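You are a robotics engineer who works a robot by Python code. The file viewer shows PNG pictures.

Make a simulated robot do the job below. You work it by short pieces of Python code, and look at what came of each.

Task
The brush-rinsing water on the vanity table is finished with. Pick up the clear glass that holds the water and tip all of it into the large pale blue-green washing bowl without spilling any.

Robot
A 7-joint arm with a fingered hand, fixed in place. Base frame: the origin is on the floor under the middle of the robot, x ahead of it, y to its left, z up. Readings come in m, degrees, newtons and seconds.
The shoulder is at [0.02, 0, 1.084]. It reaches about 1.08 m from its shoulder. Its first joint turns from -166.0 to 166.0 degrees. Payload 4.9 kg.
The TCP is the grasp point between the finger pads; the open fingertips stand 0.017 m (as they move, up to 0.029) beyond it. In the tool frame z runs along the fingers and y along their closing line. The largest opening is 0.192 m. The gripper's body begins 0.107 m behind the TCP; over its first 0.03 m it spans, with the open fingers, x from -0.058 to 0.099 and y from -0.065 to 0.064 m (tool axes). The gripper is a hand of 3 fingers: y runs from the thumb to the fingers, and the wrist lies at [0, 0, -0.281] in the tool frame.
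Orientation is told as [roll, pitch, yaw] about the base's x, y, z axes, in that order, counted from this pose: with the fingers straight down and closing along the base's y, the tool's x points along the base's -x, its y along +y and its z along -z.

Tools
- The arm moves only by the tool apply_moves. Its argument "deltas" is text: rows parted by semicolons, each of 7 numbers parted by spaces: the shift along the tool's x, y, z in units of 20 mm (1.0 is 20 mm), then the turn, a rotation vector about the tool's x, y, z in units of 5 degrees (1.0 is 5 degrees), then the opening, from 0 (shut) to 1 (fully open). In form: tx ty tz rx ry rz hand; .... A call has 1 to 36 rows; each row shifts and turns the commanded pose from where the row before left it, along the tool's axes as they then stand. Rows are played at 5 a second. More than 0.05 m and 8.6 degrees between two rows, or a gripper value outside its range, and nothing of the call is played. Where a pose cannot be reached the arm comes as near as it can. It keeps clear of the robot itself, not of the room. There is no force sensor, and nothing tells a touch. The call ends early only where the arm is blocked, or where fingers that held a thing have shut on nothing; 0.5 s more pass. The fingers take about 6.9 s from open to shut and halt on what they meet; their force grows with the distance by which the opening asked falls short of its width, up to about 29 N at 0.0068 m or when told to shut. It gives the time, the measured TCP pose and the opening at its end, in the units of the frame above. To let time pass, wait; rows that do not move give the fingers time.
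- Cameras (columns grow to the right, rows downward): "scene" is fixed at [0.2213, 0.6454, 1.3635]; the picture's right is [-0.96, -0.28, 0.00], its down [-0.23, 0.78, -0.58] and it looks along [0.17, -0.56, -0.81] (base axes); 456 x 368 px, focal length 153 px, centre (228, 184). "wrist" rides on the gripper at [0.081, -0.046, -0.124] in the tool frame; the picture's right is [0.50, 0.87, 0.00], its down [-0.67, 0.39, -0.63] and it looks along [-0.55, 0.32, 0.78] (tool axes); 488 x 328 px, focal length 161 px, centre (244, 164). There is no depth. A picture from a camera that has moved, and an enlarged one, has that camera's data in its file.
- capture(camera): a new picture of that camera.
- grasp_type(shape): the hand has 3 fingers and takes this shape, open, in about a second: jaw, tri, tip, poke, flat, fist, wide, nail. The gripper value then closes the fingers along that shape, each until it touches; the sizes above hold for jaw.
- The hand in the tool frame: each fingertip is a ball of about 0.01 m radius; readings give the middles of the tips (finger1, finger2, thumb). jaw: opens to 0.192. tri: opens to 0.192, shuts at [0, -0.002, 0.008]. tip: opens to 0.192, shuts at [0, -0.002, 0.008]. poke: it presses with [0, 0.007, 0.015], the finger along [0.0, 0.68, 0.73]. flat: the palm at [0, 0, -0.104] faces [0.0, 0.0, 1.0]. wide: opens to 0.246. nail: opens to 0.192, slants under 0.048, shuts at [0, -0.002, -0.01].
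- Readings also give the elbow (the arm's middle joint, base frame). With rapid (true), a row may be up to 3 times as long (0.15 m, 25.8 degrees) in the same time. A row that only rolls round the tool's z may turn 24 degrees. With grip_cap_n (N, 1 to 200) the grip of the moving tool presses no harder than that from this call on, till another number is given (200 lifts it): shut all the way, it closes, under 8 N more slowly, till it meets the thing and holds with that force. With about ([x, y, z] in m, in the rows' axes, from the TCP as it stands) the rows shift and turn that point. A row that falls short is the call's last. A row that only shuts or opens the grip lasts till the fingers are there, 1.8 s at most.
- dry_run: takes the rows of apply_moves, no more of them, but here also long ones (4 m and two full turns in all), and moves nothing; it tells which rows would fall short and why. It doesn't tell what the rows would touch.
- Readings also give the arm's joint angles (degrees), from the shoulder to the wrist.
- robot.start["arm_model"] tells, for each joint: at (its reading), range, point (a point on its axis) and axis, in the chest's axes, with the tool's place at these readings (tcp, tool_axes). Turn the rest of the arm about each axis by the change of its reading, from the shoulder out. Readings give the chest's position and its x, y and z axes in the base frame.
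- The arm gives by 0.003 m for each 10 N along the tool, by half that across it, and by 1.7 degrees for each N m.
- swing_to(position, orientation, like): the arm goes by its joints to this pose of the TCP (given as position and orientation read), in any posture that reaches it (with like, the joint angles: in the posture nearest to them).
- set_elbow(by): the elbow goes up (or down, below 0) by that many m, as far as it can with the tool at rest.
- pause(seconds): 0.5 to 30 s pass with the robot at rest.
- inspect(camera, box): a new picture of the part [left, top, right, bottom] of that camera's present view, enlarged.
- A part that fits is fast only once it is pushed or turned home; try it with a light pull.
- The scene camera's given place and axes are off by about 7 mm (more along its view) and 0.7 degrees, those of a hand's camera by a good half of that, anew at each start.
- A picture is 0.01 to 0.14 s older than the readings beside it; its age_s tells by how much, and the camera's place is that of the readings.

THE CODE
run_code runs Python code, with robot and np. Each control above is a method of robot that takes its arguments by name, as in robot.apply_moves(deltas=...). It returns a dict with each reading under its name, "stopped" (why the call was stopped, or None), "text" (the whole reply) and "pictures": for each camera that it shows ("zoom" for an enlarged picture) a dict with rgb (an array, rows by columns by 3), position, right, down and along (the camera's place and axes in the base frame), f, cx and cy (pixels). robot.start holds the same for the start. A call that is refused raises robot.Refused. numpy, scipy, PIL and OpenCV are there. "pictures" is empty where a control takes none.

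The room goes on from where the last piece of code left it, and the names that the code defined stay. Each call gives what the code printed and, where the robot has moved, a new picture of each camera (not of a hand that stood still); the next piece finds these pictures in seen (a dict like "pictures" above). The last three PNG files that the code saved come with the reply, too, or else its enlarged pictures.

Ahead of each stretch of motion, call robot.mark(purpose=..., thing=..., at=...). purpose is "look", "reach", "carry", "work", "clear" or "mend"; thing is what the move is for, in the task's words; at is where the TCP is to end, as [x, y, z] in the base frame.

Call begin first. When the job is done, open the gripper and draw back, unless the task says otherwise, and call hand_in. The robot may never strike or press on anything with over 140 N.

Request:
begin()

```text
The code runs in /workdir/runs/start0.
time_s: 0.0
position: [0.4698, 0.1988, 1.0638]
orientation: [0.0, 0.0, 0.0]
finger_gap: 0.192
shape: jaw
fingertips: [[0.0913, 0.0531, 0.0082], [-0.0916, 0.0526, 0.0078], [-0.0005, -0.1063, 0.0082]]
joint angles: [-31.8, 0.1, 10.9, 96.6, 0.0, 72.4, -58.2]
elbow: [0.0831, 0.0381, 1.4342]
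chest position: [-0.0004, -0.0011, 1.083]
chest axes: [[1.0, -0.0002, 0.0], [0.0002, 1.0, -0.0001], [0.0, 0.0001, 1.0]]
at 0 s; pictures: scene, wrist
```

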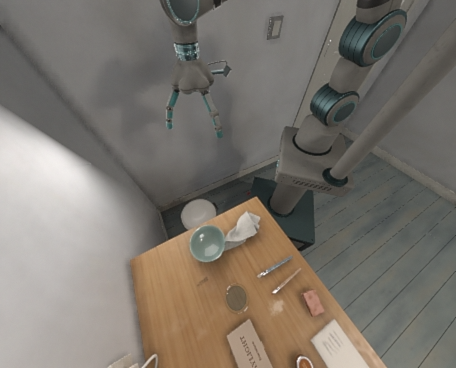

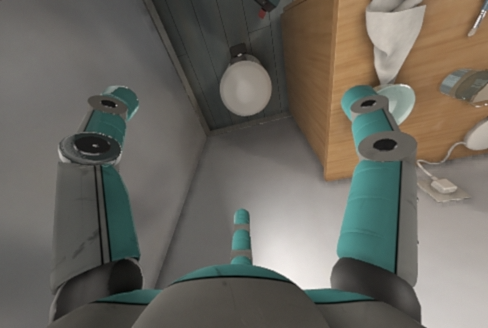

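```python
print(robot.start.keys())
print(robot.start['arm_model'])
from PIL import Image
def save(p,name,scale=1):
    im=Image.fromarray(np.asarray(p['rgb']).astype(np.uint8))
    if scale!=1: im=im.resize((int(im.width*scale),int(im.height*scale)),Image.LANCZOS)
    im.save(name)
for k,p in robot.start['pictures'].items():
    print(k,{a:b for a,b in p.items() if a!='rgb'})
r=robot.inspect(camera='scene',box=[120,180,400,368]); z1=r['pictures']['zoom']; print(r['text'], z1['rgb'].shape)
save(z1,'z1.png')
r=robot.inspect(camera='scene',box=[180,215,280,325]); z2=r['pictures']['zoom']; print(r['text'], z2['rgb'].shape)
save(z2,'z2.png')
r=robot.inspect(camera='wrist',box=[340,0,488,160]); z3=r['pictures']['zoom']; print(r['text'], z3['rgb'].shape)
save(z3,'z3.png')
```

```text
dict_keys(['stopped', 'text', 'time_s', 'position', 'orientation', 'finger_gap', 'shape', 'fingertips', 'joint angles', 'elbow', 'chest position', 'chest axes', 'pictures', 'arm_model'])
{'at': [-31.78, 0.11, 10.89, 96.61, -0.01, 72.39, -58.21], 'range': [[-164.0, 164.0], [-84.0, 118.0], [-26.0, 95.0], [2.0, 147.0], [-164.0, 164.0], [-115.0, 115.0], [-172.0, 172.0]], 'point': [[0.02, -0.0001, -0.1732], [0.02, -0.0001, 0.0002], [0.0202, 0.0001, 0.1811], [0.0826, 0.0388, 0.3511], [0.202, 0.1127, 0.3481], [0.4701, 0.1985, 0.2614], [0.4701, 0.1985, 0.1914]], 'axis': [[0.0, 0.0001, -1.0], [-0.5266, 0.8501, 0.0], [-0.5266, 0.8501, 0.0], [-0.5266, 0.8501, 0.0], [0.8102, 0.502, -0.3025], [-0.5267, 0.8501, -0.0001], [0.0, -0.0001, -1.0]], 'slides': [False, False, False, False, False, False, False], 'tcp': [0.4701, 0.1985, -0.0197], 'tool_axes': [[-1.0, 0.0002, 0.0], [0.0002, 1.0, -0.0001], [0.0, -0.0001, -1.0]]}
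scene {'position': array([0.2213, 0.6454, 1.3635]), 'right': array([-0.9593, -0.2825,  0.    ]), 'down': array([-0.2292,  0.7781, -0.5848]), 'along': array([ 0.1652, -0.561 , -0.8112]), 'f': 152.8, 'cx': 228.0, 'cy': 184.0, 'age_s': 0.051}
wrist {'position': array([0.3891, 0.1529, 1.1874]), 'right': array([-0.4994,  0.8663, -0.001 ]), 'down': array([0.6713, 0.3878, 0.6316]), 'along': array([ 0.5476,  0.3148, -0.7752]), 'f': 160.6, 'cx': 244.0, 'cy': 164.0, 'age_s': 0.043}
1.63 times; it has an f, cx and cy of its own (368, 456, 3)
3.35 times; it has an f, cx and cy of its own (368, 456, 3)
2.05 times; it has an f, cx and cy of its own (328, 488, 3)
at 0 s; pictures: z1.png, z2.png, z3.png
```

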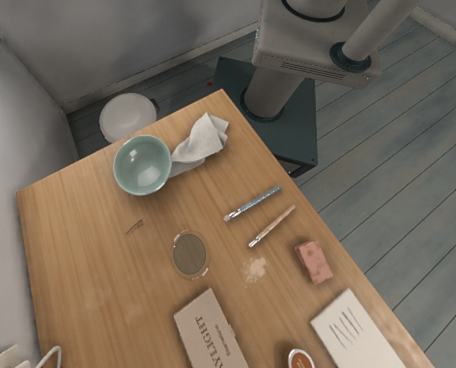

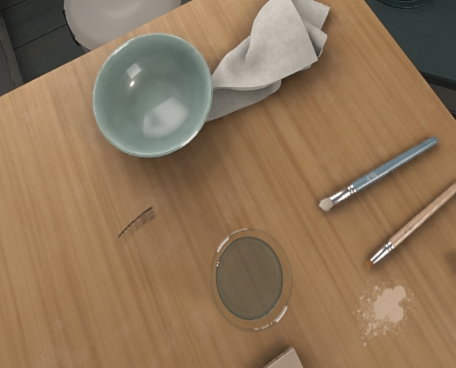

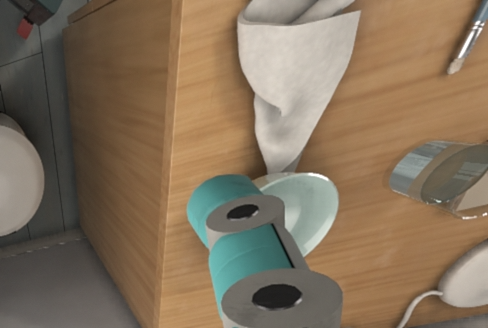

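```python
def insp(cam,box,name,scale=2):
    r=robot.inspect(camera=cam,box=box); z=r['pictures']['zoom']; print(name,r['text'],{a:b for a,b in z.items() if a!='rgb'})
    save(z,name,scale); return z
sg=insp('scene',[206,274,268,324],'sg.png')
wg=insp('wrist',[420,55,488,115],'wg.png')
sb=insp('scene',[176,218,238,268],'sb.png')
```

```text
sg.png 7.36 times; it has an f, cx and cy of its own {'position': array([0.2213, 0.6454, 1.3635]), 'right': array([-0.9593, -0.2825,  0.    ]), 'down': array([-0.2292,  0.7781, -0.5848]), 'along': array([ 0.1652, -0.561 , -0.8112]), 'f': 1123.9, 'cx': 161.8, 'cy': -661.8, 'age_s': 0.051}
wg.png 5.47 times; it has an f, cx and cy of its own {'position': array([0.3891, 0.1529, 1.1874]), 'right': array([-0.4994,  0.8663, -0.001 ]), 'down': array([0.6713, 0.3878, 0.6316]), 'along': array([ 0.5476,  0.3148, -0.7752]), 'f': 878.2, 'cx': -845.9, 'cy': 595.9, 'age_s': 0.043}
sb.png 7.36 times; it has an f, cx and cy of its own {'position': array([0.2213, 0.6454, 1.3635]), 'right': array([-0.9593, -0.2825,  0.    ]), 'down': array([-0.2292,  0.7781, -0.5848]), 'along': array([ 0.1652, -0.561 , -0.8112]), 'f': 1123.9, 'cx': 382.5, 'cy': -249.9, 'age_s': 0.051}
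at 0 s; pictures: sg.png, wg.png, sb.png
```

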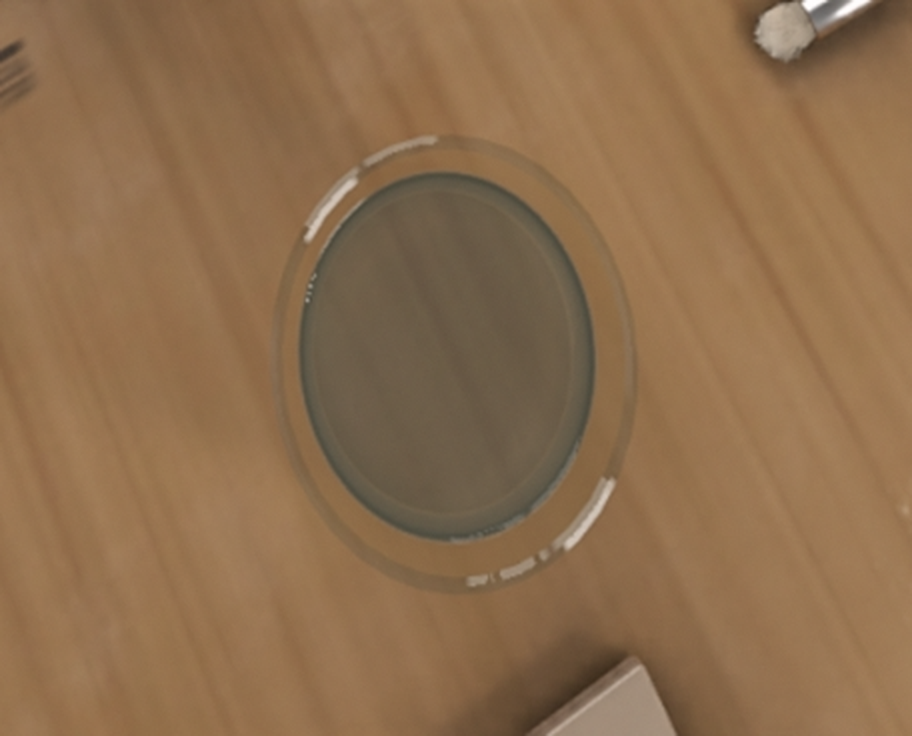

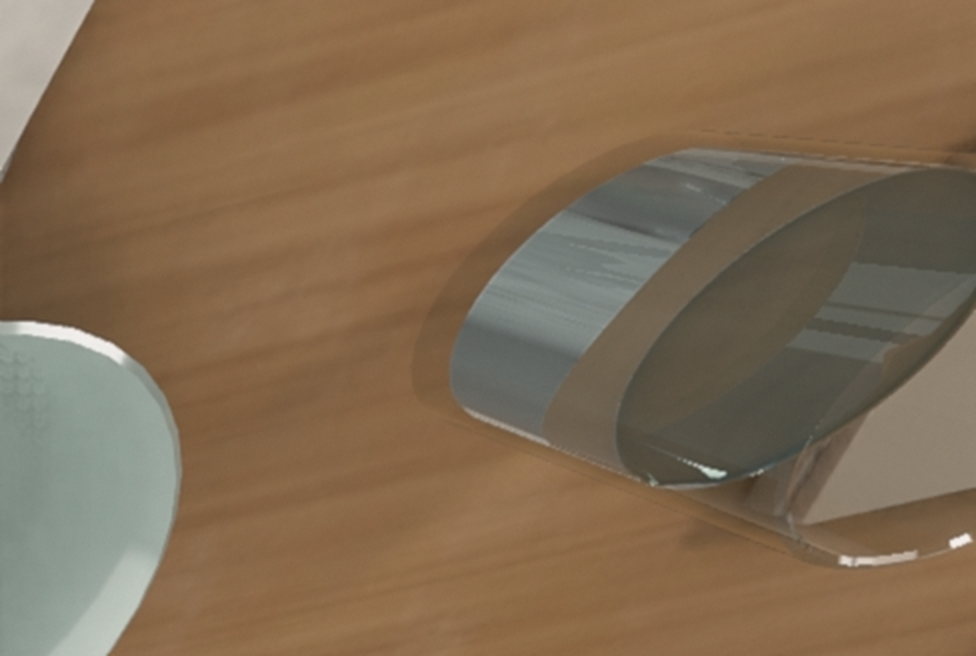

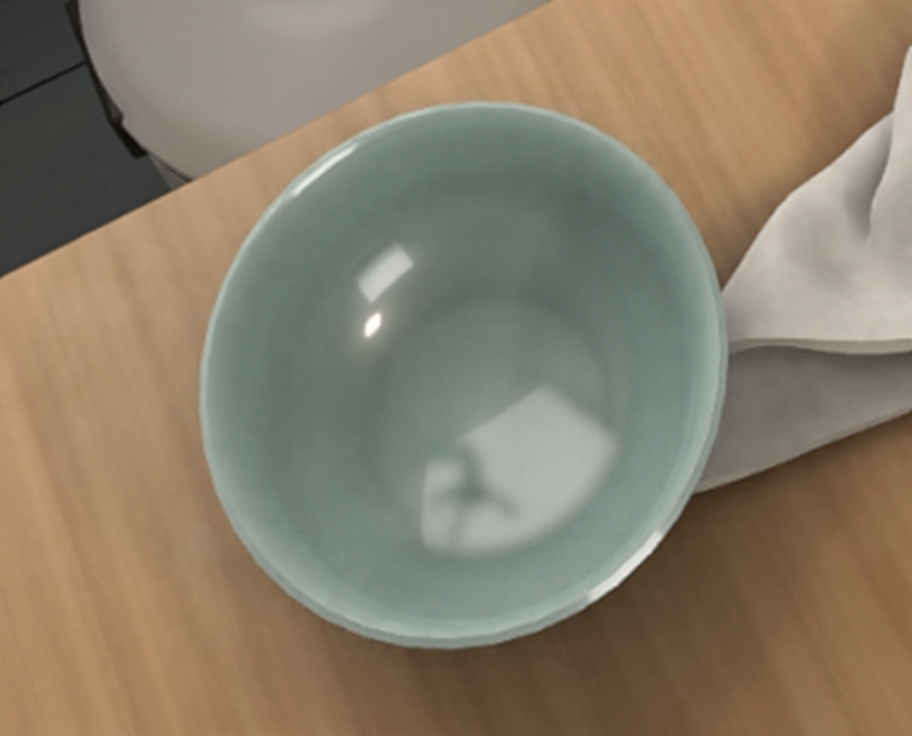

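```python
S=robot.start['pictures']['scene']; W0=robot.start['pictures']['wrist']
def ray(p,u,v,s=1):
    u=u/s; v=v/s
    d=p['along']+p['right']*(u-p['cx'])/p['f']+p['down']*(v-p['cy'])/p['f']
    return np.array(p['position']),d/np.linalg.norm(d)
def tri(*rs):
    A=np.zeros((3,3));b=np.zeros(3)
    for o,d in rs:
        M=np.eye(3)-np.outer(d,d);A+=M;b+=M@o
    x=np.linalg.solve(A,b)
    return x,[np.linalg.norm(np.cross(x-o,d)) for o,d in rs]
def onz(p,u,v,z,s=1):
    o,d=ray(p,u,v,s); return o+d*(z-o[2])/d[2]
def proj(p,X,s=1):
    X=np.atleast_2d(X)-p['position']
    zz=X@p['along']
    return np.c_[p['cx']+p['f']*(X@p['right'])/zz,p['cy']+p['f']*(X@p['down'])/zz]*s
np.set_printoptions(precision=4,suppress=True)
print(tri(ray(sg,785,32,2),ray(z3,455,67)))
print(tri(ray(z1,16,192),ray(W0,325,180)))
a=insp('wrist',[300,140,390,200],'a.png')
b=insp('scene',[110,240,172,290],'b.png')
c=insp('wrist',[400,0,488,60],'c.png')
```

```text
(array([0.1391, 0.5691, 0.7472]), [np.float64(0.008216529403786548), np.float64(0.008216529403786504)])
(array([0.6111, 0.6501, 0.7346]), [np.float64(0.00750220154858986), np.float64(0.007502201548589905)])
a.png 5.42 times; it has an f, cx and cy of its own {'position': array([0.3891, 0.1529, 1.1874]), 'right': array([-0.4994,  0.8663, -0.001 ]), 'down': array([0.6713, 0.3878, 0.6316]), 'along': array([ 0.5476,  0.3148, -0.7752]), 'f': 871.0, 'cx': -303.6, 'cy': 131.5, 'age_s': 0.043}
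b.png 7.36 times; it has an f, cx and cy of its own {'position': array([0.2213, 0.6454, 1.3635]), 'right': array([-0.9593, -0.2825,  0.    ]), 'down': array([-0.2292,  0.7781, -0.5848]), 'along': array([ 0.1652, -0.561 , -0.8112]), 'f': 1123.9, 'cx': 867.9, 'cy': -411.7, 'age_s': 0.051}
c.png 5.47 times; it has an f, cx and cy of its own {'position': array([0.3891, 0.1529, 1.1874]), 'right': array([-0.4994,  0.8663, -0.001 ]), 'down': array([0.6713, 0.3878, 0.6316]), 'along': array([ 0.5476,  0.3148, -0.7752]), 'f': 878.2, 'cx': -845.9, 'cy': 896.5, 'age_s': 0.043}
at 0 s; pictures: a.png, b.png, c.png
```

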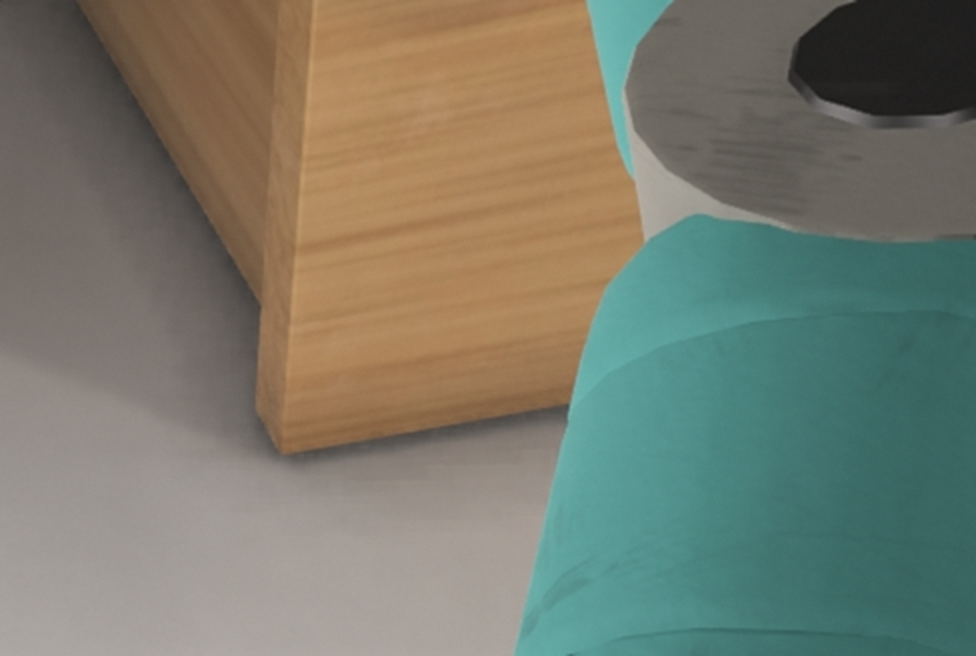

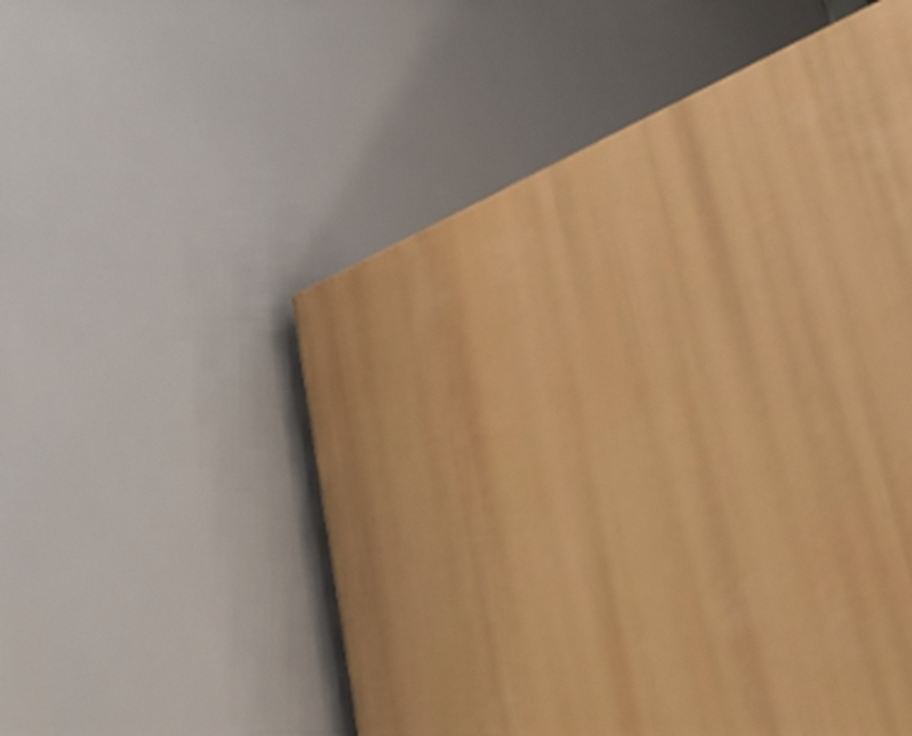

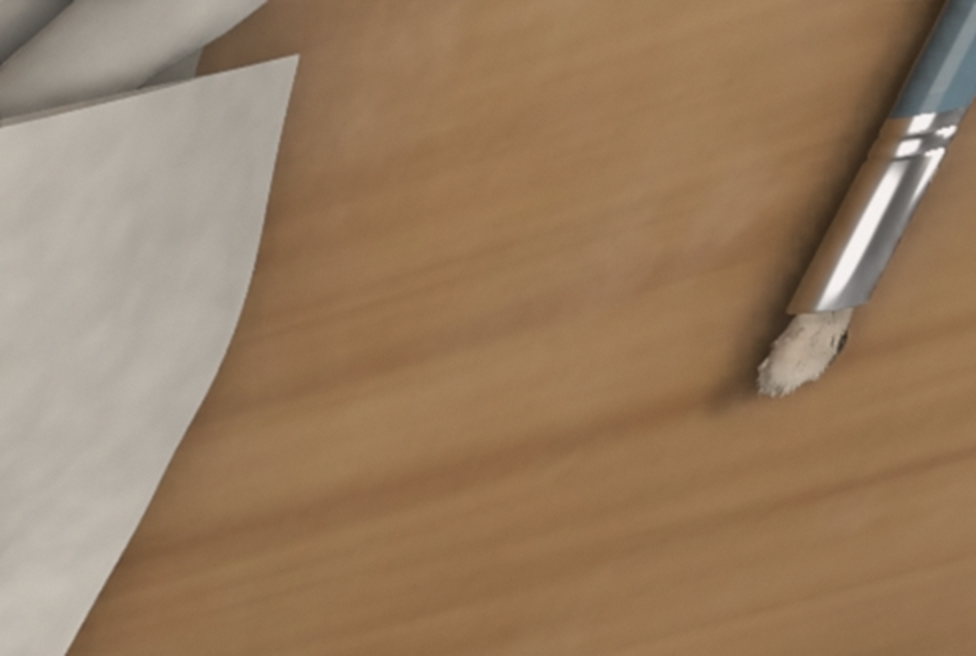

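```python
import cv2
print(tri(ray(b,295,298,2),ray(a,284,454,2)))
print(tri(ray(sg,785,32,2),ray(c,803,352,2)))
def plan(p,z,x0=-0.3,x1=0.8,y0=0.1,y1=1.2,res=0.0012,name='plan.png'):
    xs=np.arange(x0,x1,res); ys=np.arange(y1,y0,-res)
    X,Y=np.meshgrid(xs,ys)
    P=np.c_[X.ravel(),Y.ravel(),np.full(X.size,z)]
    uv=proj(p,P).astype(np.float32)-0.5
    im=cv2.remap(np.asarray(p['rgb']).astype(np.uint8),uv[:,0].reshape(X.shape),uv[:,1].reshape(X.shape),cv2.INTER_CUBIC)
    im=np.ascontiguousarray(im)
    for x in np.arange(np.ceil(x0*10)/10,x1,0.1):
        u=int((x-x0)/res); cv2.line(im,(u,0),(u,im.shape[0]),(255,255,0),1); cv2.putText(im,'%.1f'%x,(u+2,12),0,0.4,(255,0,0))
    for y in np.arange(np.ceil(y0*10)/10,y1,0.1):
        v=int((y1-y)/res); cv2.line(im,(0,v),(im.shape[1],v),(255,255,0),1); cv2.putText(im,'%.1f'%y,(2,v-2),0,0.4,(255,0,0))
    Image.fromarray(im).save(name)
plan(S,0.74,y0=-0.1)
h=insp('scene',[145,55,250,145],'h.png')
save(S,'S.png',2.5)
```

```text
(array([0.6082, 0.6508, 0.7422]), [np.float64(0.010165173680793227), np.float64(0.010165173680793553)])
(array([0.1387, 0.569 , 0.7469]), [np.float64(0.00785104984244282), np.float64(0.007851049842442847)])
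h.png 4.09 times; it has an f, cx and cy of its own {'position': array([0.2213, 0.6454, 1.3635]), 'right': array([-0.9593, -0.2825,  0.    ]), 'down': array([-0.2292,  0.7781, -0.5848]), 'along': array([ 0.1652, -0.561 , -0.8112]), 'f': 624.8, 'cx': 352.7, 'cy': 527.5, 'age_s': 0.051}
at 0 s; pictures: plan.png, h.png, S.png
```

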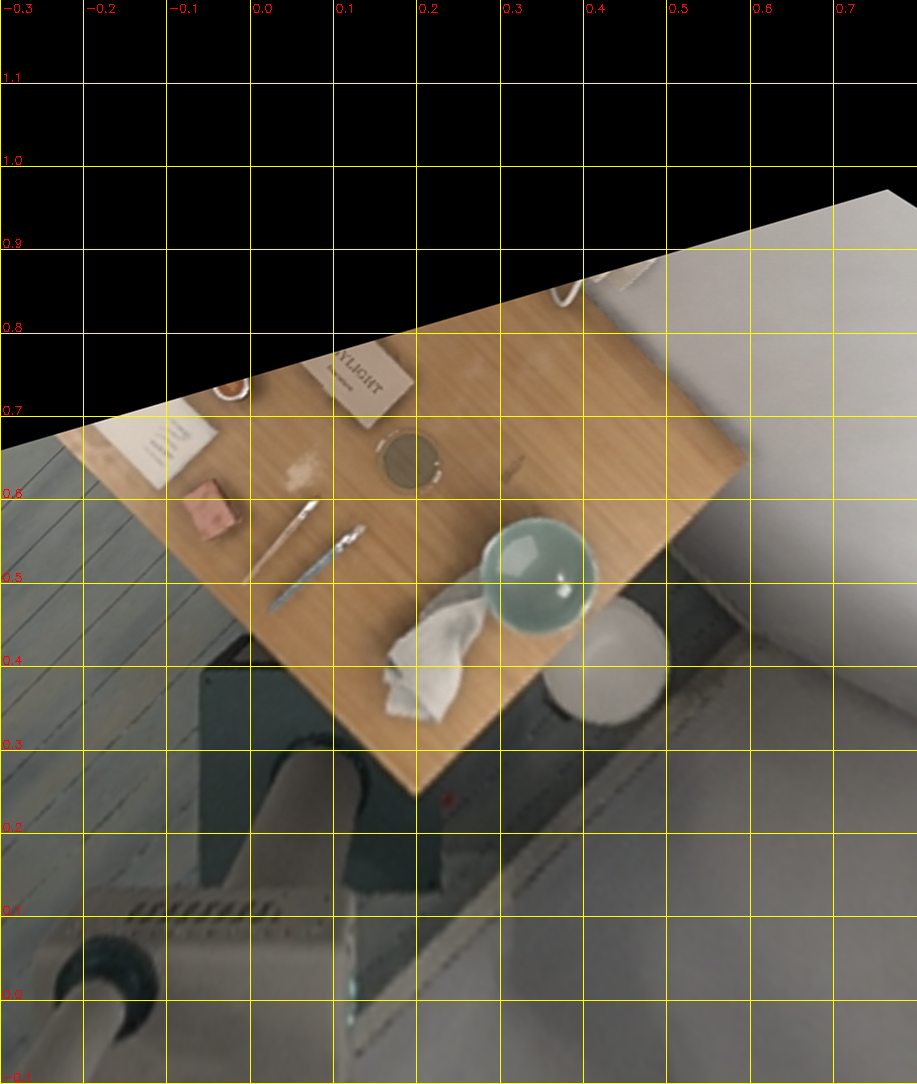

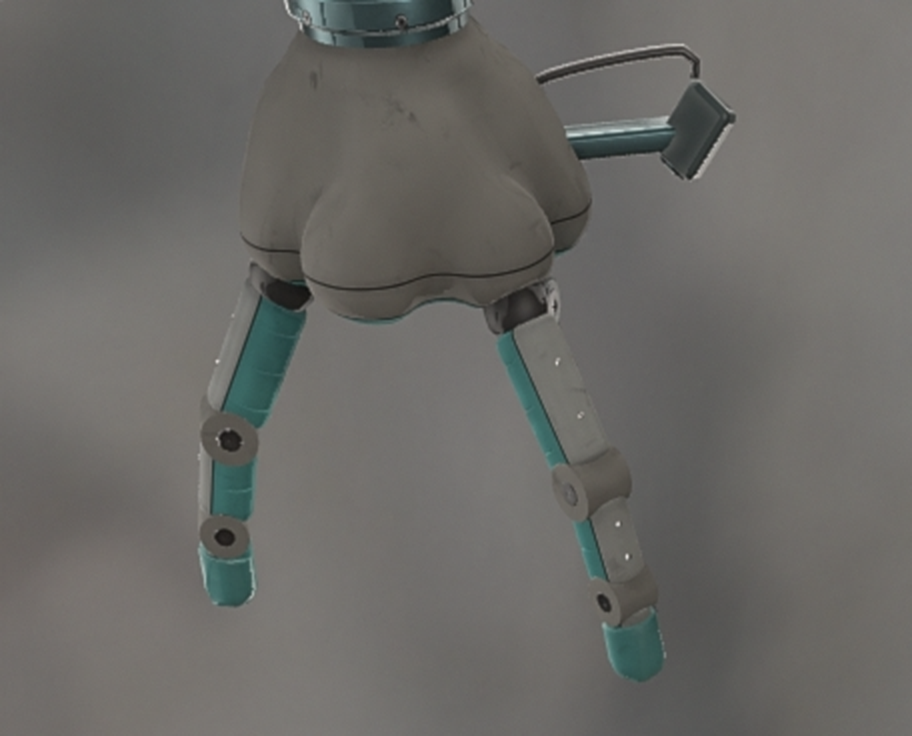

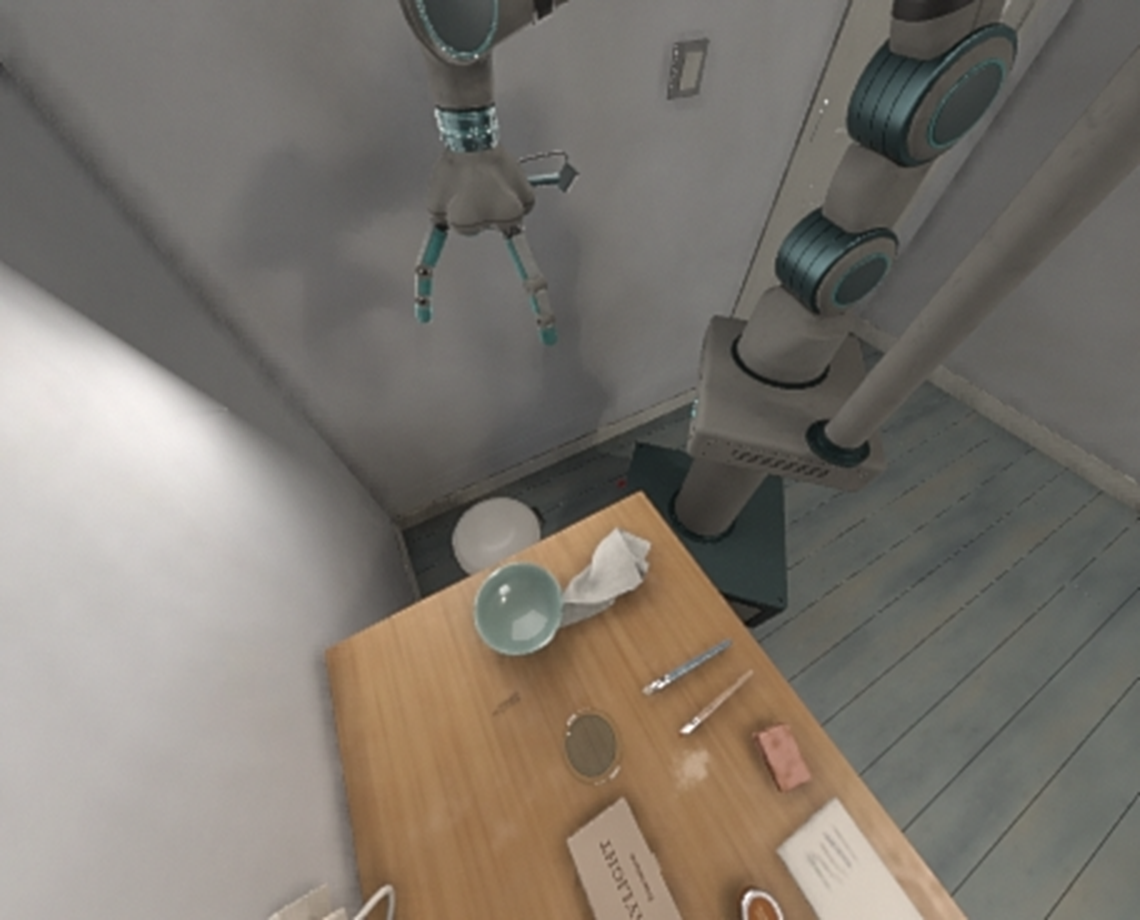

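```python
from scipy.spatial.transform import Rotation as Rot
R0=np.diag([-1.,1,-1])
def Rof(o): return Rot.from_euler('xyz',o,degrees=True).as_matrix()@R0
def oof(R): return Rot.from_matrix(R@R0.T).as_euler('xyz',degrees=True)
st=robot.start
tips=np.array(st['position'])+np.array(st['fingertips'])@Rof(st['orientation']).T
print(tips); print(proj(h,tips,2)); print(proj(W0,tips))
print(proj(h,W0['position'],2))
save(W0,'W0.png',2.5)
d=insp('wrist',[400,100,488,220],'d.png')
e=insp('scene',[270,0,456,210],'e.png')
```

```text
[[0.3785 0.2519 1.0556]
 [0.5614 0.2514 1.056 ]
 [0.4703 0.0925 1.0556]]
[[605.6361 646.8842]
 [195.3861 569.3218]
 [533.5323 416.308 ]]
[[358.8337  98.5565]
 [243.5868 214.0918]
 [127.2911  98.3639]]
[[644.3293 163.8235]]
d.png 2.73 times; it has an f, cx and cy of its own {'position': array([0.3891, 0.1529, 1.1874]), 'right': array([-0.4994,  0.8663, -0.001 ]), 'down': array([0.6713, 0.3878, 0.6316]), 'along': array([ 0.5476,  0.3148, -0.7752]), 'f': 439.1, 'cx': -178.9, 'cy': 174.9, 'age_s': 0.043}
e.png 1.75 times; it has an f, cx and cy of its own {'position': array([0.2213, 0.6454, 1.3635]), 'right': array([-0.9593, -0.2825,  0.    ]), 'down': array([-0.2292,  0.7781, -0.5848]), 'along': array([ 0.1652, -0.561 , -0.8112]), 'f': 267.8, 'cx': 56.5, 'cy': 322.4, 'age_s': 0.051}
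at 0 s; pictures: W0.png, d.png, e.png
```

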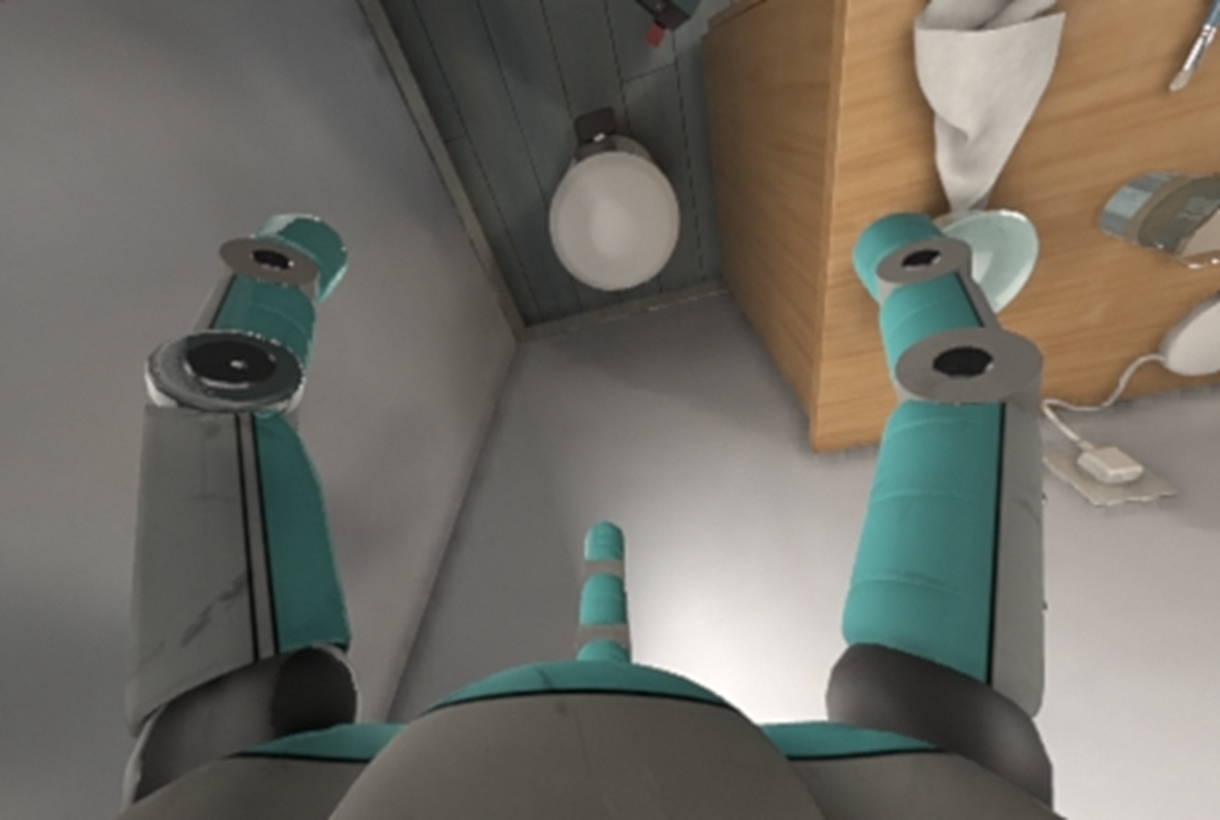

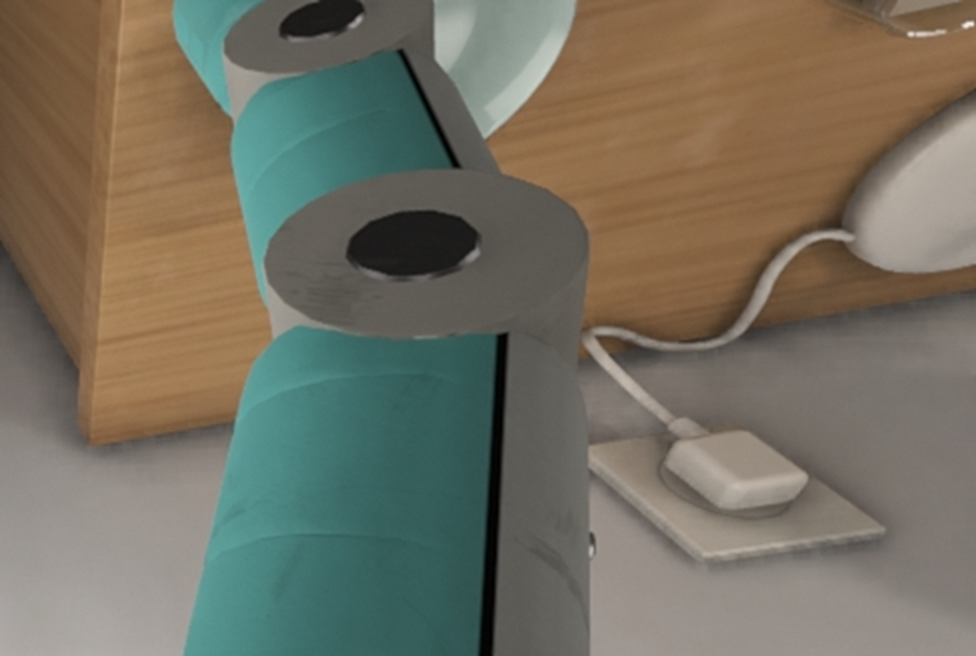

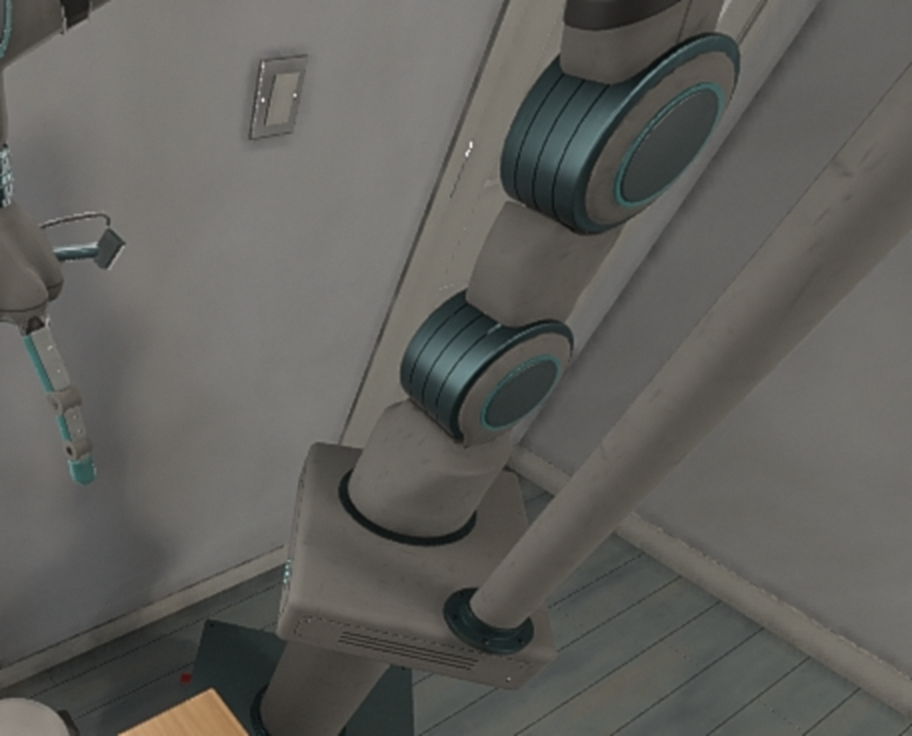

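```python
f2=insp('wrist',[202,195,284,250],'f2.png')
f1=insp('wrist',[320,75,440,165],'f1.png')
f3=insp('wrist',[48,75,168,165],'f3.png')
```

```text
f2.png 5.95 times; it has an f, cx and cy of its own {'position': array([0.3891, 0.1529, 1.1874]), 'right': array([-0.4994,  0.8663, -0.001 ]), 'down': array([0.6713, 0.3878, 0.6316]), 'along': array([ 0.5476,  0.3148, -0.7752]), 'f': 956.0, 'cx': 250.0, 'cy': -184.1, 'age_s': 0.043}
f1.png 3.65 times; it has an f, cx and cy of its own {'position': array([0.3891, 0.1529, 1.1874]), 'right': array([-0.4994,  0.8663, -0.001 ]), 'down': array([0.6713, 0.3878, 0.6316]), 'along': array([ 0.5476,  0.3148, -0.7752]), 'f': 585.4, 'cx': -251.6, 'cy': 324.4, 'age_s': 0.043}
f3.png 3.65 times; it has an f, cx and cy of its own {'position': array([0.3891, 0.1529, 1.1874]), 'right': array([-0.4994,  0.8663, -0.001 ]), 'down': array([0.6713, 0.3878, 0.6316]), 'along': array([ 0.5476,  0.3148, -0.7752]), 'f': 585.4, 'cx': 739.6, 'cy': 324.4, 'age_s': 0.043}
at 0 s; pictures: f2.png, f1.png, f3.png
```

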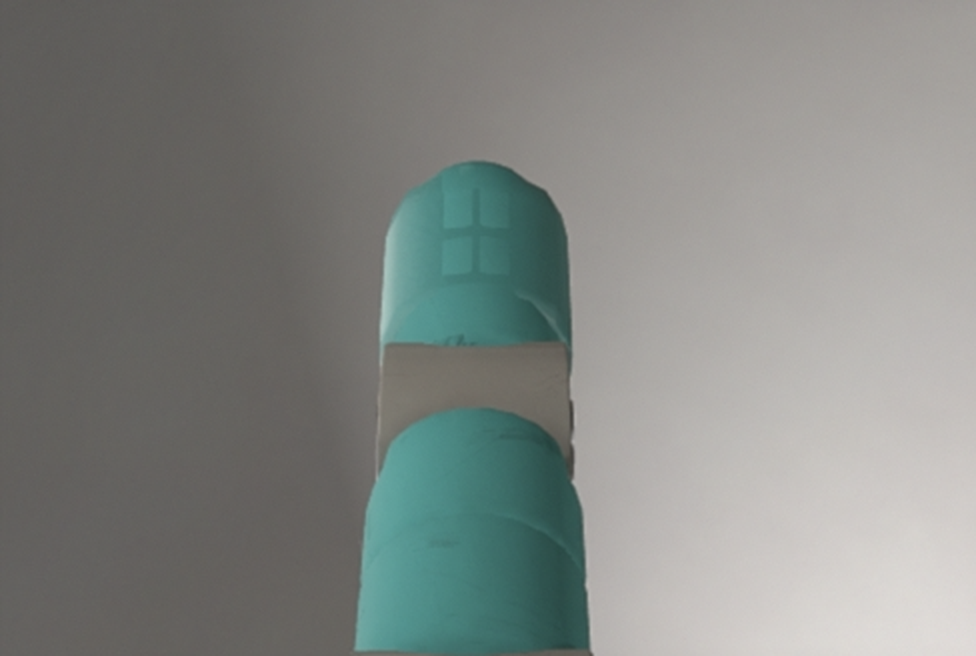

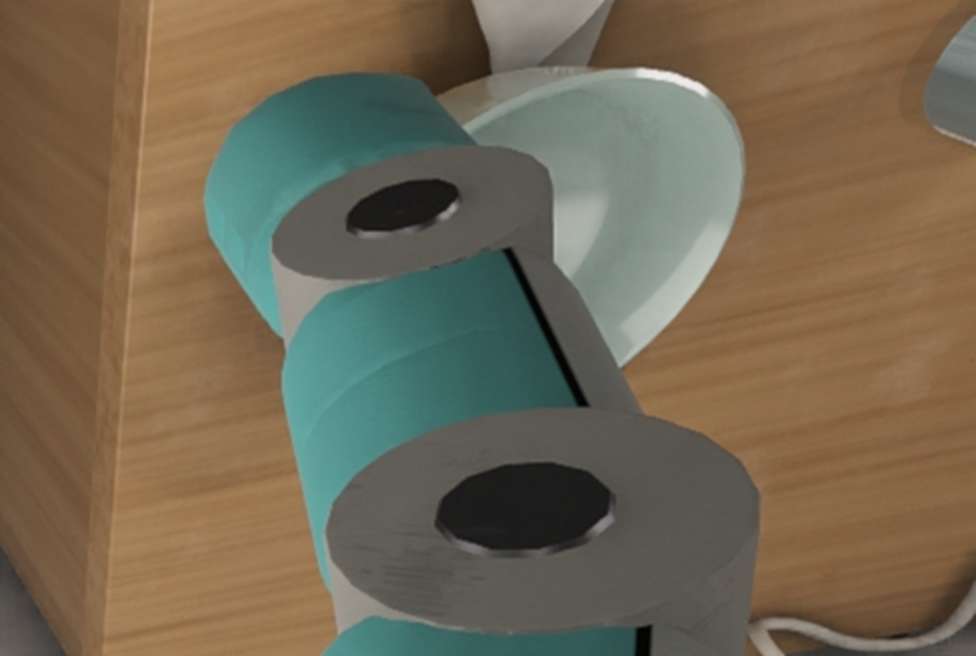

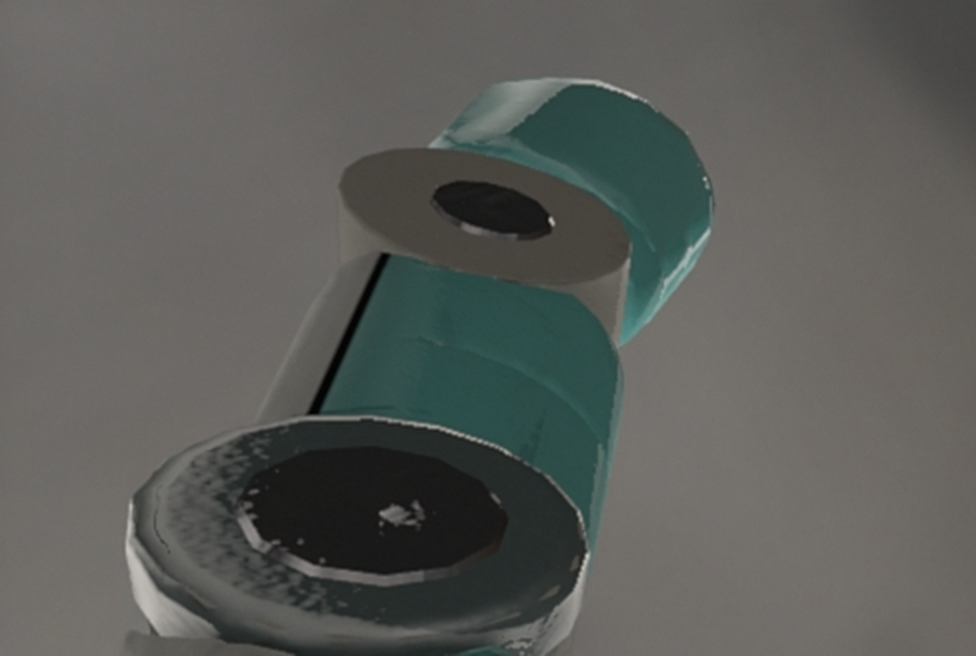

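```python
sc=insp('scene',[216,190,278,250],'sc.png')
sk=insp('scene',[150,185,225,235],'sk.png')
wk=insp('wrist',[180,0,310,145],'wk.png')
```

```text
sc.png 6.13 times; it has an f, cx and cy of its own {'position': array([0.2213, 0.6454, 1.3635]), 'right': array([-0.9593, -0.2825,  0.    ]), 'down': array([-0.2292,  0.7781, -0.5848]), 'along': array([ 0.1652, -0.561 , -0.8112]), 'f': 937.3, 'cx': 111.5, 'cy': -36.8, 'age_s': 0.051}
sk.png 6.08 times; it has an f, cx and cy of its own {'position': array([0.2213, 0.6454, 1.3635]), 'right': array([-0.9593, -0.2825,  0.    ]), 'down': array([-0.2292,  0.7781, -0.5848]), 'along': array([ 0.1652, -0.561 , -0.8112]), 'f': 929.1, 'cx': 474.2, 'cy': 25.9, 'age_s': 0.051}
wk.png 2.26 times; it has an f, cx and cy of its own {'position': array([0.3891, 0.1529, 1.1874]), 'right': array([-0.4994,  0.8663, -0.001 ]), 'down': array([0.6713, 0.3878, 0.6316]), 'along': array([ 0.5476,  0.3148, -0.7752]), 'f': 363.4, 'cx': 241.7, 'cy': 371.0, 'age_s': 0.043}
at 0 s; pictures: sc.png, sk.png, wk.png
```

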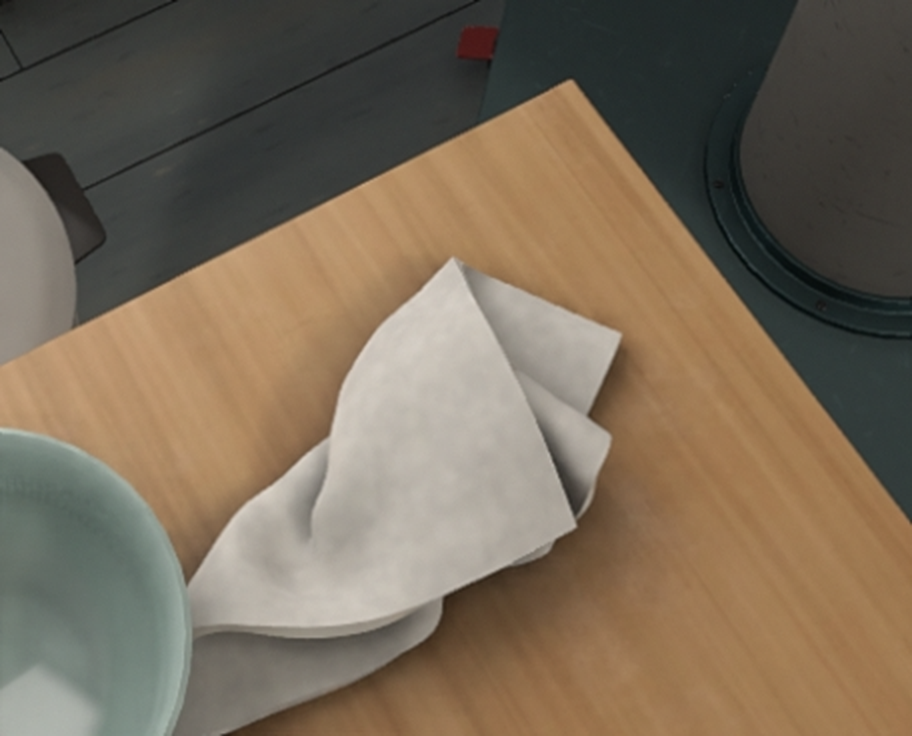

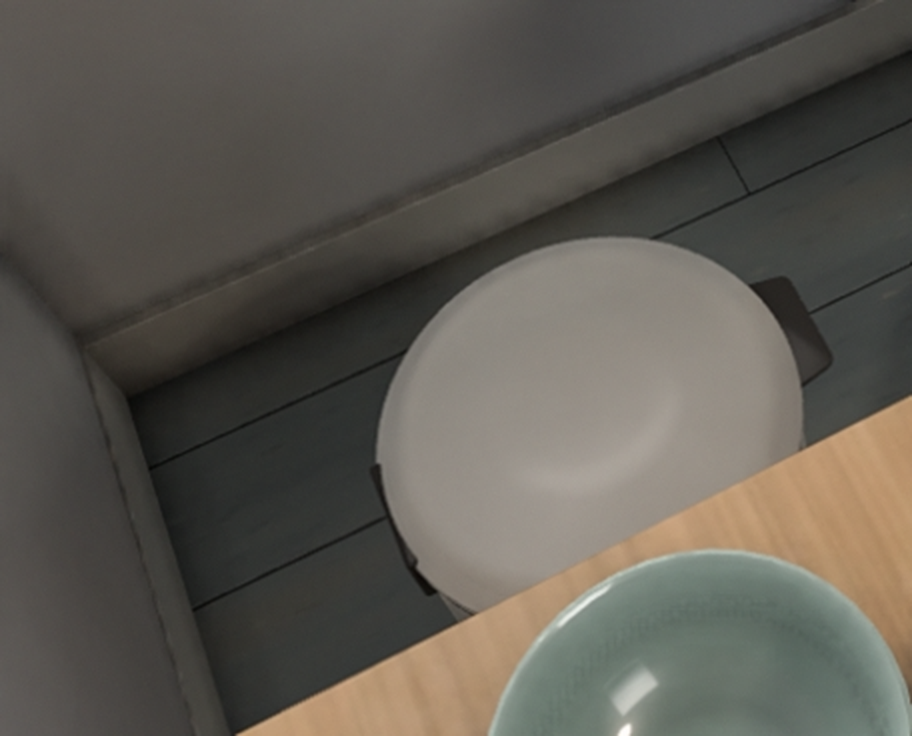

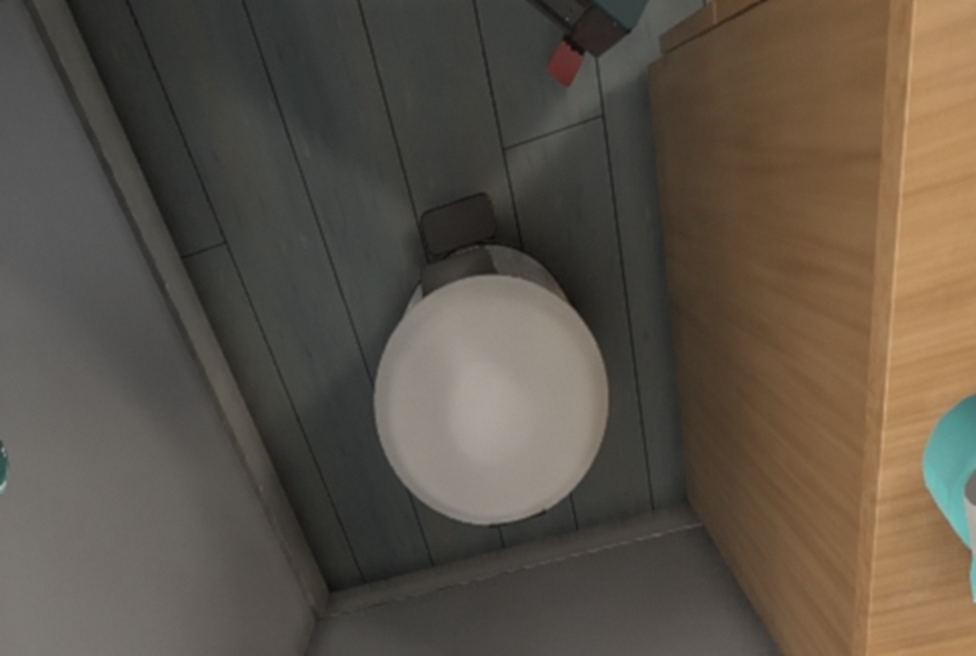

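```python
from scipy.optimize import least_squares
Rt0=Rof(st['orientation'])
for p_ in (W0,wg,z3,a,c,d,f1,f2,f3,wk): p_['Rt']=Rt0
def corr(p,x):
    q=dict(p)
    if 'Rt' in p:
        dt=p['Rt']@x[6:9]; dr=p['Rt']@x[9:12]
    else: dt=x[0:3]; dr=x[3:6]
    M=Rot.from_rotvec(dr).as_matrix()
    q['position']=p['position']+dt
    for k in ('right','down','along'): q[k]=M@p[k]
    return q
# name: (list of obs (pic,u,v,scale,sigma px native), z constraint)
LM={
'fc':([(sk,128,397,2,.4),(wk,329,591,2,.5)],0),
'ft':([(sk,750,193,2,.25),(wk,226,242,2,.3)],0),
'fj':([(sk,720,138,2,.3),(wk,182,258,2,.4)],0),
'f1':([(sk,151,467,2,.3),(wk,363,583,2,.5)],0),
'f2':([(sk,194,609,2,.3),(wk,432,566,2,.5)],0),
'red':([(sc,477,43,2,.6),(wk,565,63,2,.6)],None),
'cloth':([(sc,577,526,2,.2),(c,299,54,2,.2)],None),
'tc':([(b,295,298,2,.2),(a,284,454,2,.2)],'T'),
'brush':([(sg,785,32,2,.5),(c,803,352,2,.8)],None),
'tn':([(sc,571,79,2,.2)],'T'),
}
KN=[(h,636,655,2,.7,tips[0]),(h,229,583,2,.7,tips[1]),(f2,477,240,2,1.,tips[1]),(f1,330,180,2,1.5,tips[0]),(f3,580,185,2,1.5,tips[2])]
EDGE=[(f1,151,5,2),(f1,104,650,2),(z3,182,1,1),(a,313,5,2)]  # on table edge tc-tn
def solveBA(extra=None,x0e=[]):
    names=list(LM)
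    X0=[]
    for n in names:
        ob=LM[n][0]
        X0.append(tri(*[ray(o[0],o[1],o[2],o[3]) for o in ob])[0] if len(ob)>1 else onz(ob[0][0],ob[0][1],ob[0][2],0.74,ob[0][3]))
    x0=np.r_[np.zeros(12),0.74,np.ravel(X0),x0e]
    n3=13+3*len(names)
    def res(x):
        r=[]
        al=S['along']; t=x[0:3]
        r+= [t@S['right']/0.005,t@S['down']/0.005,t@al/0.01]; r+=list(x[3:6]/np.radians(0.6)); r+=list(x[6:9]/0.003); r+=list(x[9:12]/np.radians(0.35))
        P=x[13:n3].reshape(-1,3)
        for n,X in zip(names,P):
            ob,zc=LM[n]
            for p,u,v,s,sig in ob:
                k=p['f']/157
                r+=list((proj(corr(p,x),X)[0]-np.array([u,v])/s)/k/sig)
            if zc=='T': r.append((X[2]-x[12])/0.0005)
            elif zc is not None: r.append((X[2]-zc)/0.002)
        for p,u,v,s,sig,X in KN:
            r+=list((proj(corr(p,x),X)[0]-np.array([u,v])/s)/(p['f']/157)/sig)
        A=P[names.index('tc')];B=P[names.index('tn')]; t=(B-A)/np.linalg.norm(B-A)
        for p,u,v,s in EDGE:
            X=onz(corr(p,x),u,v,x[12],s); r.append(np.cross(t,X-A)[2]/0.001)
        if extra: r+=list(extra(x,x[n3:]))
        return np.array(r)
    sol=least_squares(res,x0,x_scale=0.01)
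    sd=np.sqrt(np.diag(np.linalg.pinv(sol.jac.T@sol.jac)))
    x=sol.x
    print('cost',sol.cost*2,len(sol.fun)-len(x))
    print('scene',x[:3],np.degrees(x[3:6]),'wrist',x[6:9],np.degrees(x[9:12]),'T',x[12],sd[12])
    for i,n in enumerate(names): print(n,x[13+3*i:16+3*i],sd[13+3*i:16+3*i])
    print('extra',x[n3:],sd[n3:])
    return x,x[n3:],sol
def circ(x,obs,cx,cy,z,r,sig=0.0007):
    out=[]
    for p,s,pts in obs:
        q=corr(p,x)
        for u,v in pts:
            X=onz(q,u,v,z,s); out.append((np.hypot(X[0]-cx,X[1]-cy)-r)/sig)
    return out
RIM=[(sg,2,[(440,134),(636,375),(465,594),(272,360),(305,222),(613,490),(570,548),(360,163),(560,187),(345,540)]),(wg,2,[(850,568),(910,562),(965,547),(810,556)])]
WAT=[(sg,2,[(440,172),(595,365),(458,543),(300,350),(345,222),(560,480)]),(wg,2,[(617,430),(680,487),(940,167),(700,290),(800,213),(900,385),(800,450)])]
BASE=[(wg,2,[(413,375),(440,290),(520,208),(620,145)])]
BOWL=[(sb,2,[(480,101),(728,350),(450,649),(201,390),(283,190),(655,170),(660,545),(270,575)]),(f1,2,[(745,170),(640,68),(540,67),(700,280),(630,360),(450,88)])]
def extra(x,e):
    gx,gy,zr,rr,zw,rw,rb,bx,by,bz,br=e
    return circ(x,RIM,gx,gy,zr,rr)+circ(x,WAT,gx,gy,zw,rw)+circ(x,BASE,gx,gy,x[12],rb)+circ(x,BOWL,bx,by,bz,br)
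xc,E,sol=solveBA(extra,[0.2,0.645,0.83,0.035,0.79,0.03,0.03,0.335,0.52,0.8,0.063])
print(sol.fun.round(1))
```

```text
cost 622.4876776104007 62
scene [ 0.0091 -0.0096 -0.0092] [-0.1931 -1.1261  0.2736] wrist [0.0022 0.0059 0.0028] [ 1.1559 -0.4018  0.0944] T 0.7447009375728737 0.0027918591352458348
fc [ 1.0721  0.2    -0.    ] [0.0058 0.0052 0.002 ]
ft [ 0.6556 -0.1205 -0.0001] [0.0043 0.0042 0.002 ]
fj [ 0.7029 -0.1673 -0.0001] [0.0047 0.0045 0.002 ]
f1 [ 1.0242  0.2474 -0.0001] [0.0053 0.0049 0.002 ]
f2 [ 0.9327  0.3387 -0.0001] [0.005  0.0047 0.002 ]
red [0.3254 0.1664 0.5984] [0.0022 0.0023 0.0071]
cloth [0.19   0.4184 0.767 ] [0.0023 0.0024 0.0029]
tc [0.6148 0.64   0.7445] [0.0025 0.0036 0.0028]
brush [0.1549 0.5557 0.7469] [0.003  0.0035 0.0037]
tn [0.2209 0.244  0.7449] [0.0024 0.0019 0.0028]
extra [0.2151 0.6353 0.8245 0.0345 0.7867 0.0296 0.0333 0.3525 0.5114 0.7988
 0.0647] [0.0025 0.0037 0.0027 0.0003 0.0029 0.0003 0.0012 0.0018 0.0027 0.0025
 0.0005]
[ -1.2  -0.8   1.4  -0.3  -1.9   0.5   0.7   2.    0.9   3.3  -1.1   0.3
   0.4   0.1  -0.1   0.5  -0.    1.8   0.   -0.3   1.1  -0.    0.8  -0.3
   0.1   0.6  -0.1   0.1  -0.2   0.2   0.2  -0.1   0.1  -0.1   0.1   0.2
  -0.  -18.6   2.1   1.5  -6.3   0.7  -0.2  -0.    0.2   0.4  -0.2   0.3
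   0.9  -0.4  -0.4   0.1   0.1  -0.3   0.8   1.5   0.4   0.3   0.7  -1.7
   0.4  -0.8   1.   -0.1  -0.    0.9  -1.4  -1.3   0.4  -1.2   0.4   0.4
   0.1   0.3  -0.7   0.1   0.9   0.6   0.   -0.6  -0.7   0.1  -0.2  -0.
  -0.4   0.9   0.4   0.5   0.2   0.2   0.1  -0.1   1.3  -0.4  -1.   -0.2
  -1.1  -0.6  -0.2   1.7  -0.2  -1.3  -1.9  -3.2  -1.4  -1.3  -0.8  -2.9
  -1.7  -1.4   1.9  -3.8   0.9   1.8   4.1   9.9]
at 0 s; pictures: none, as the robot has not moved
```

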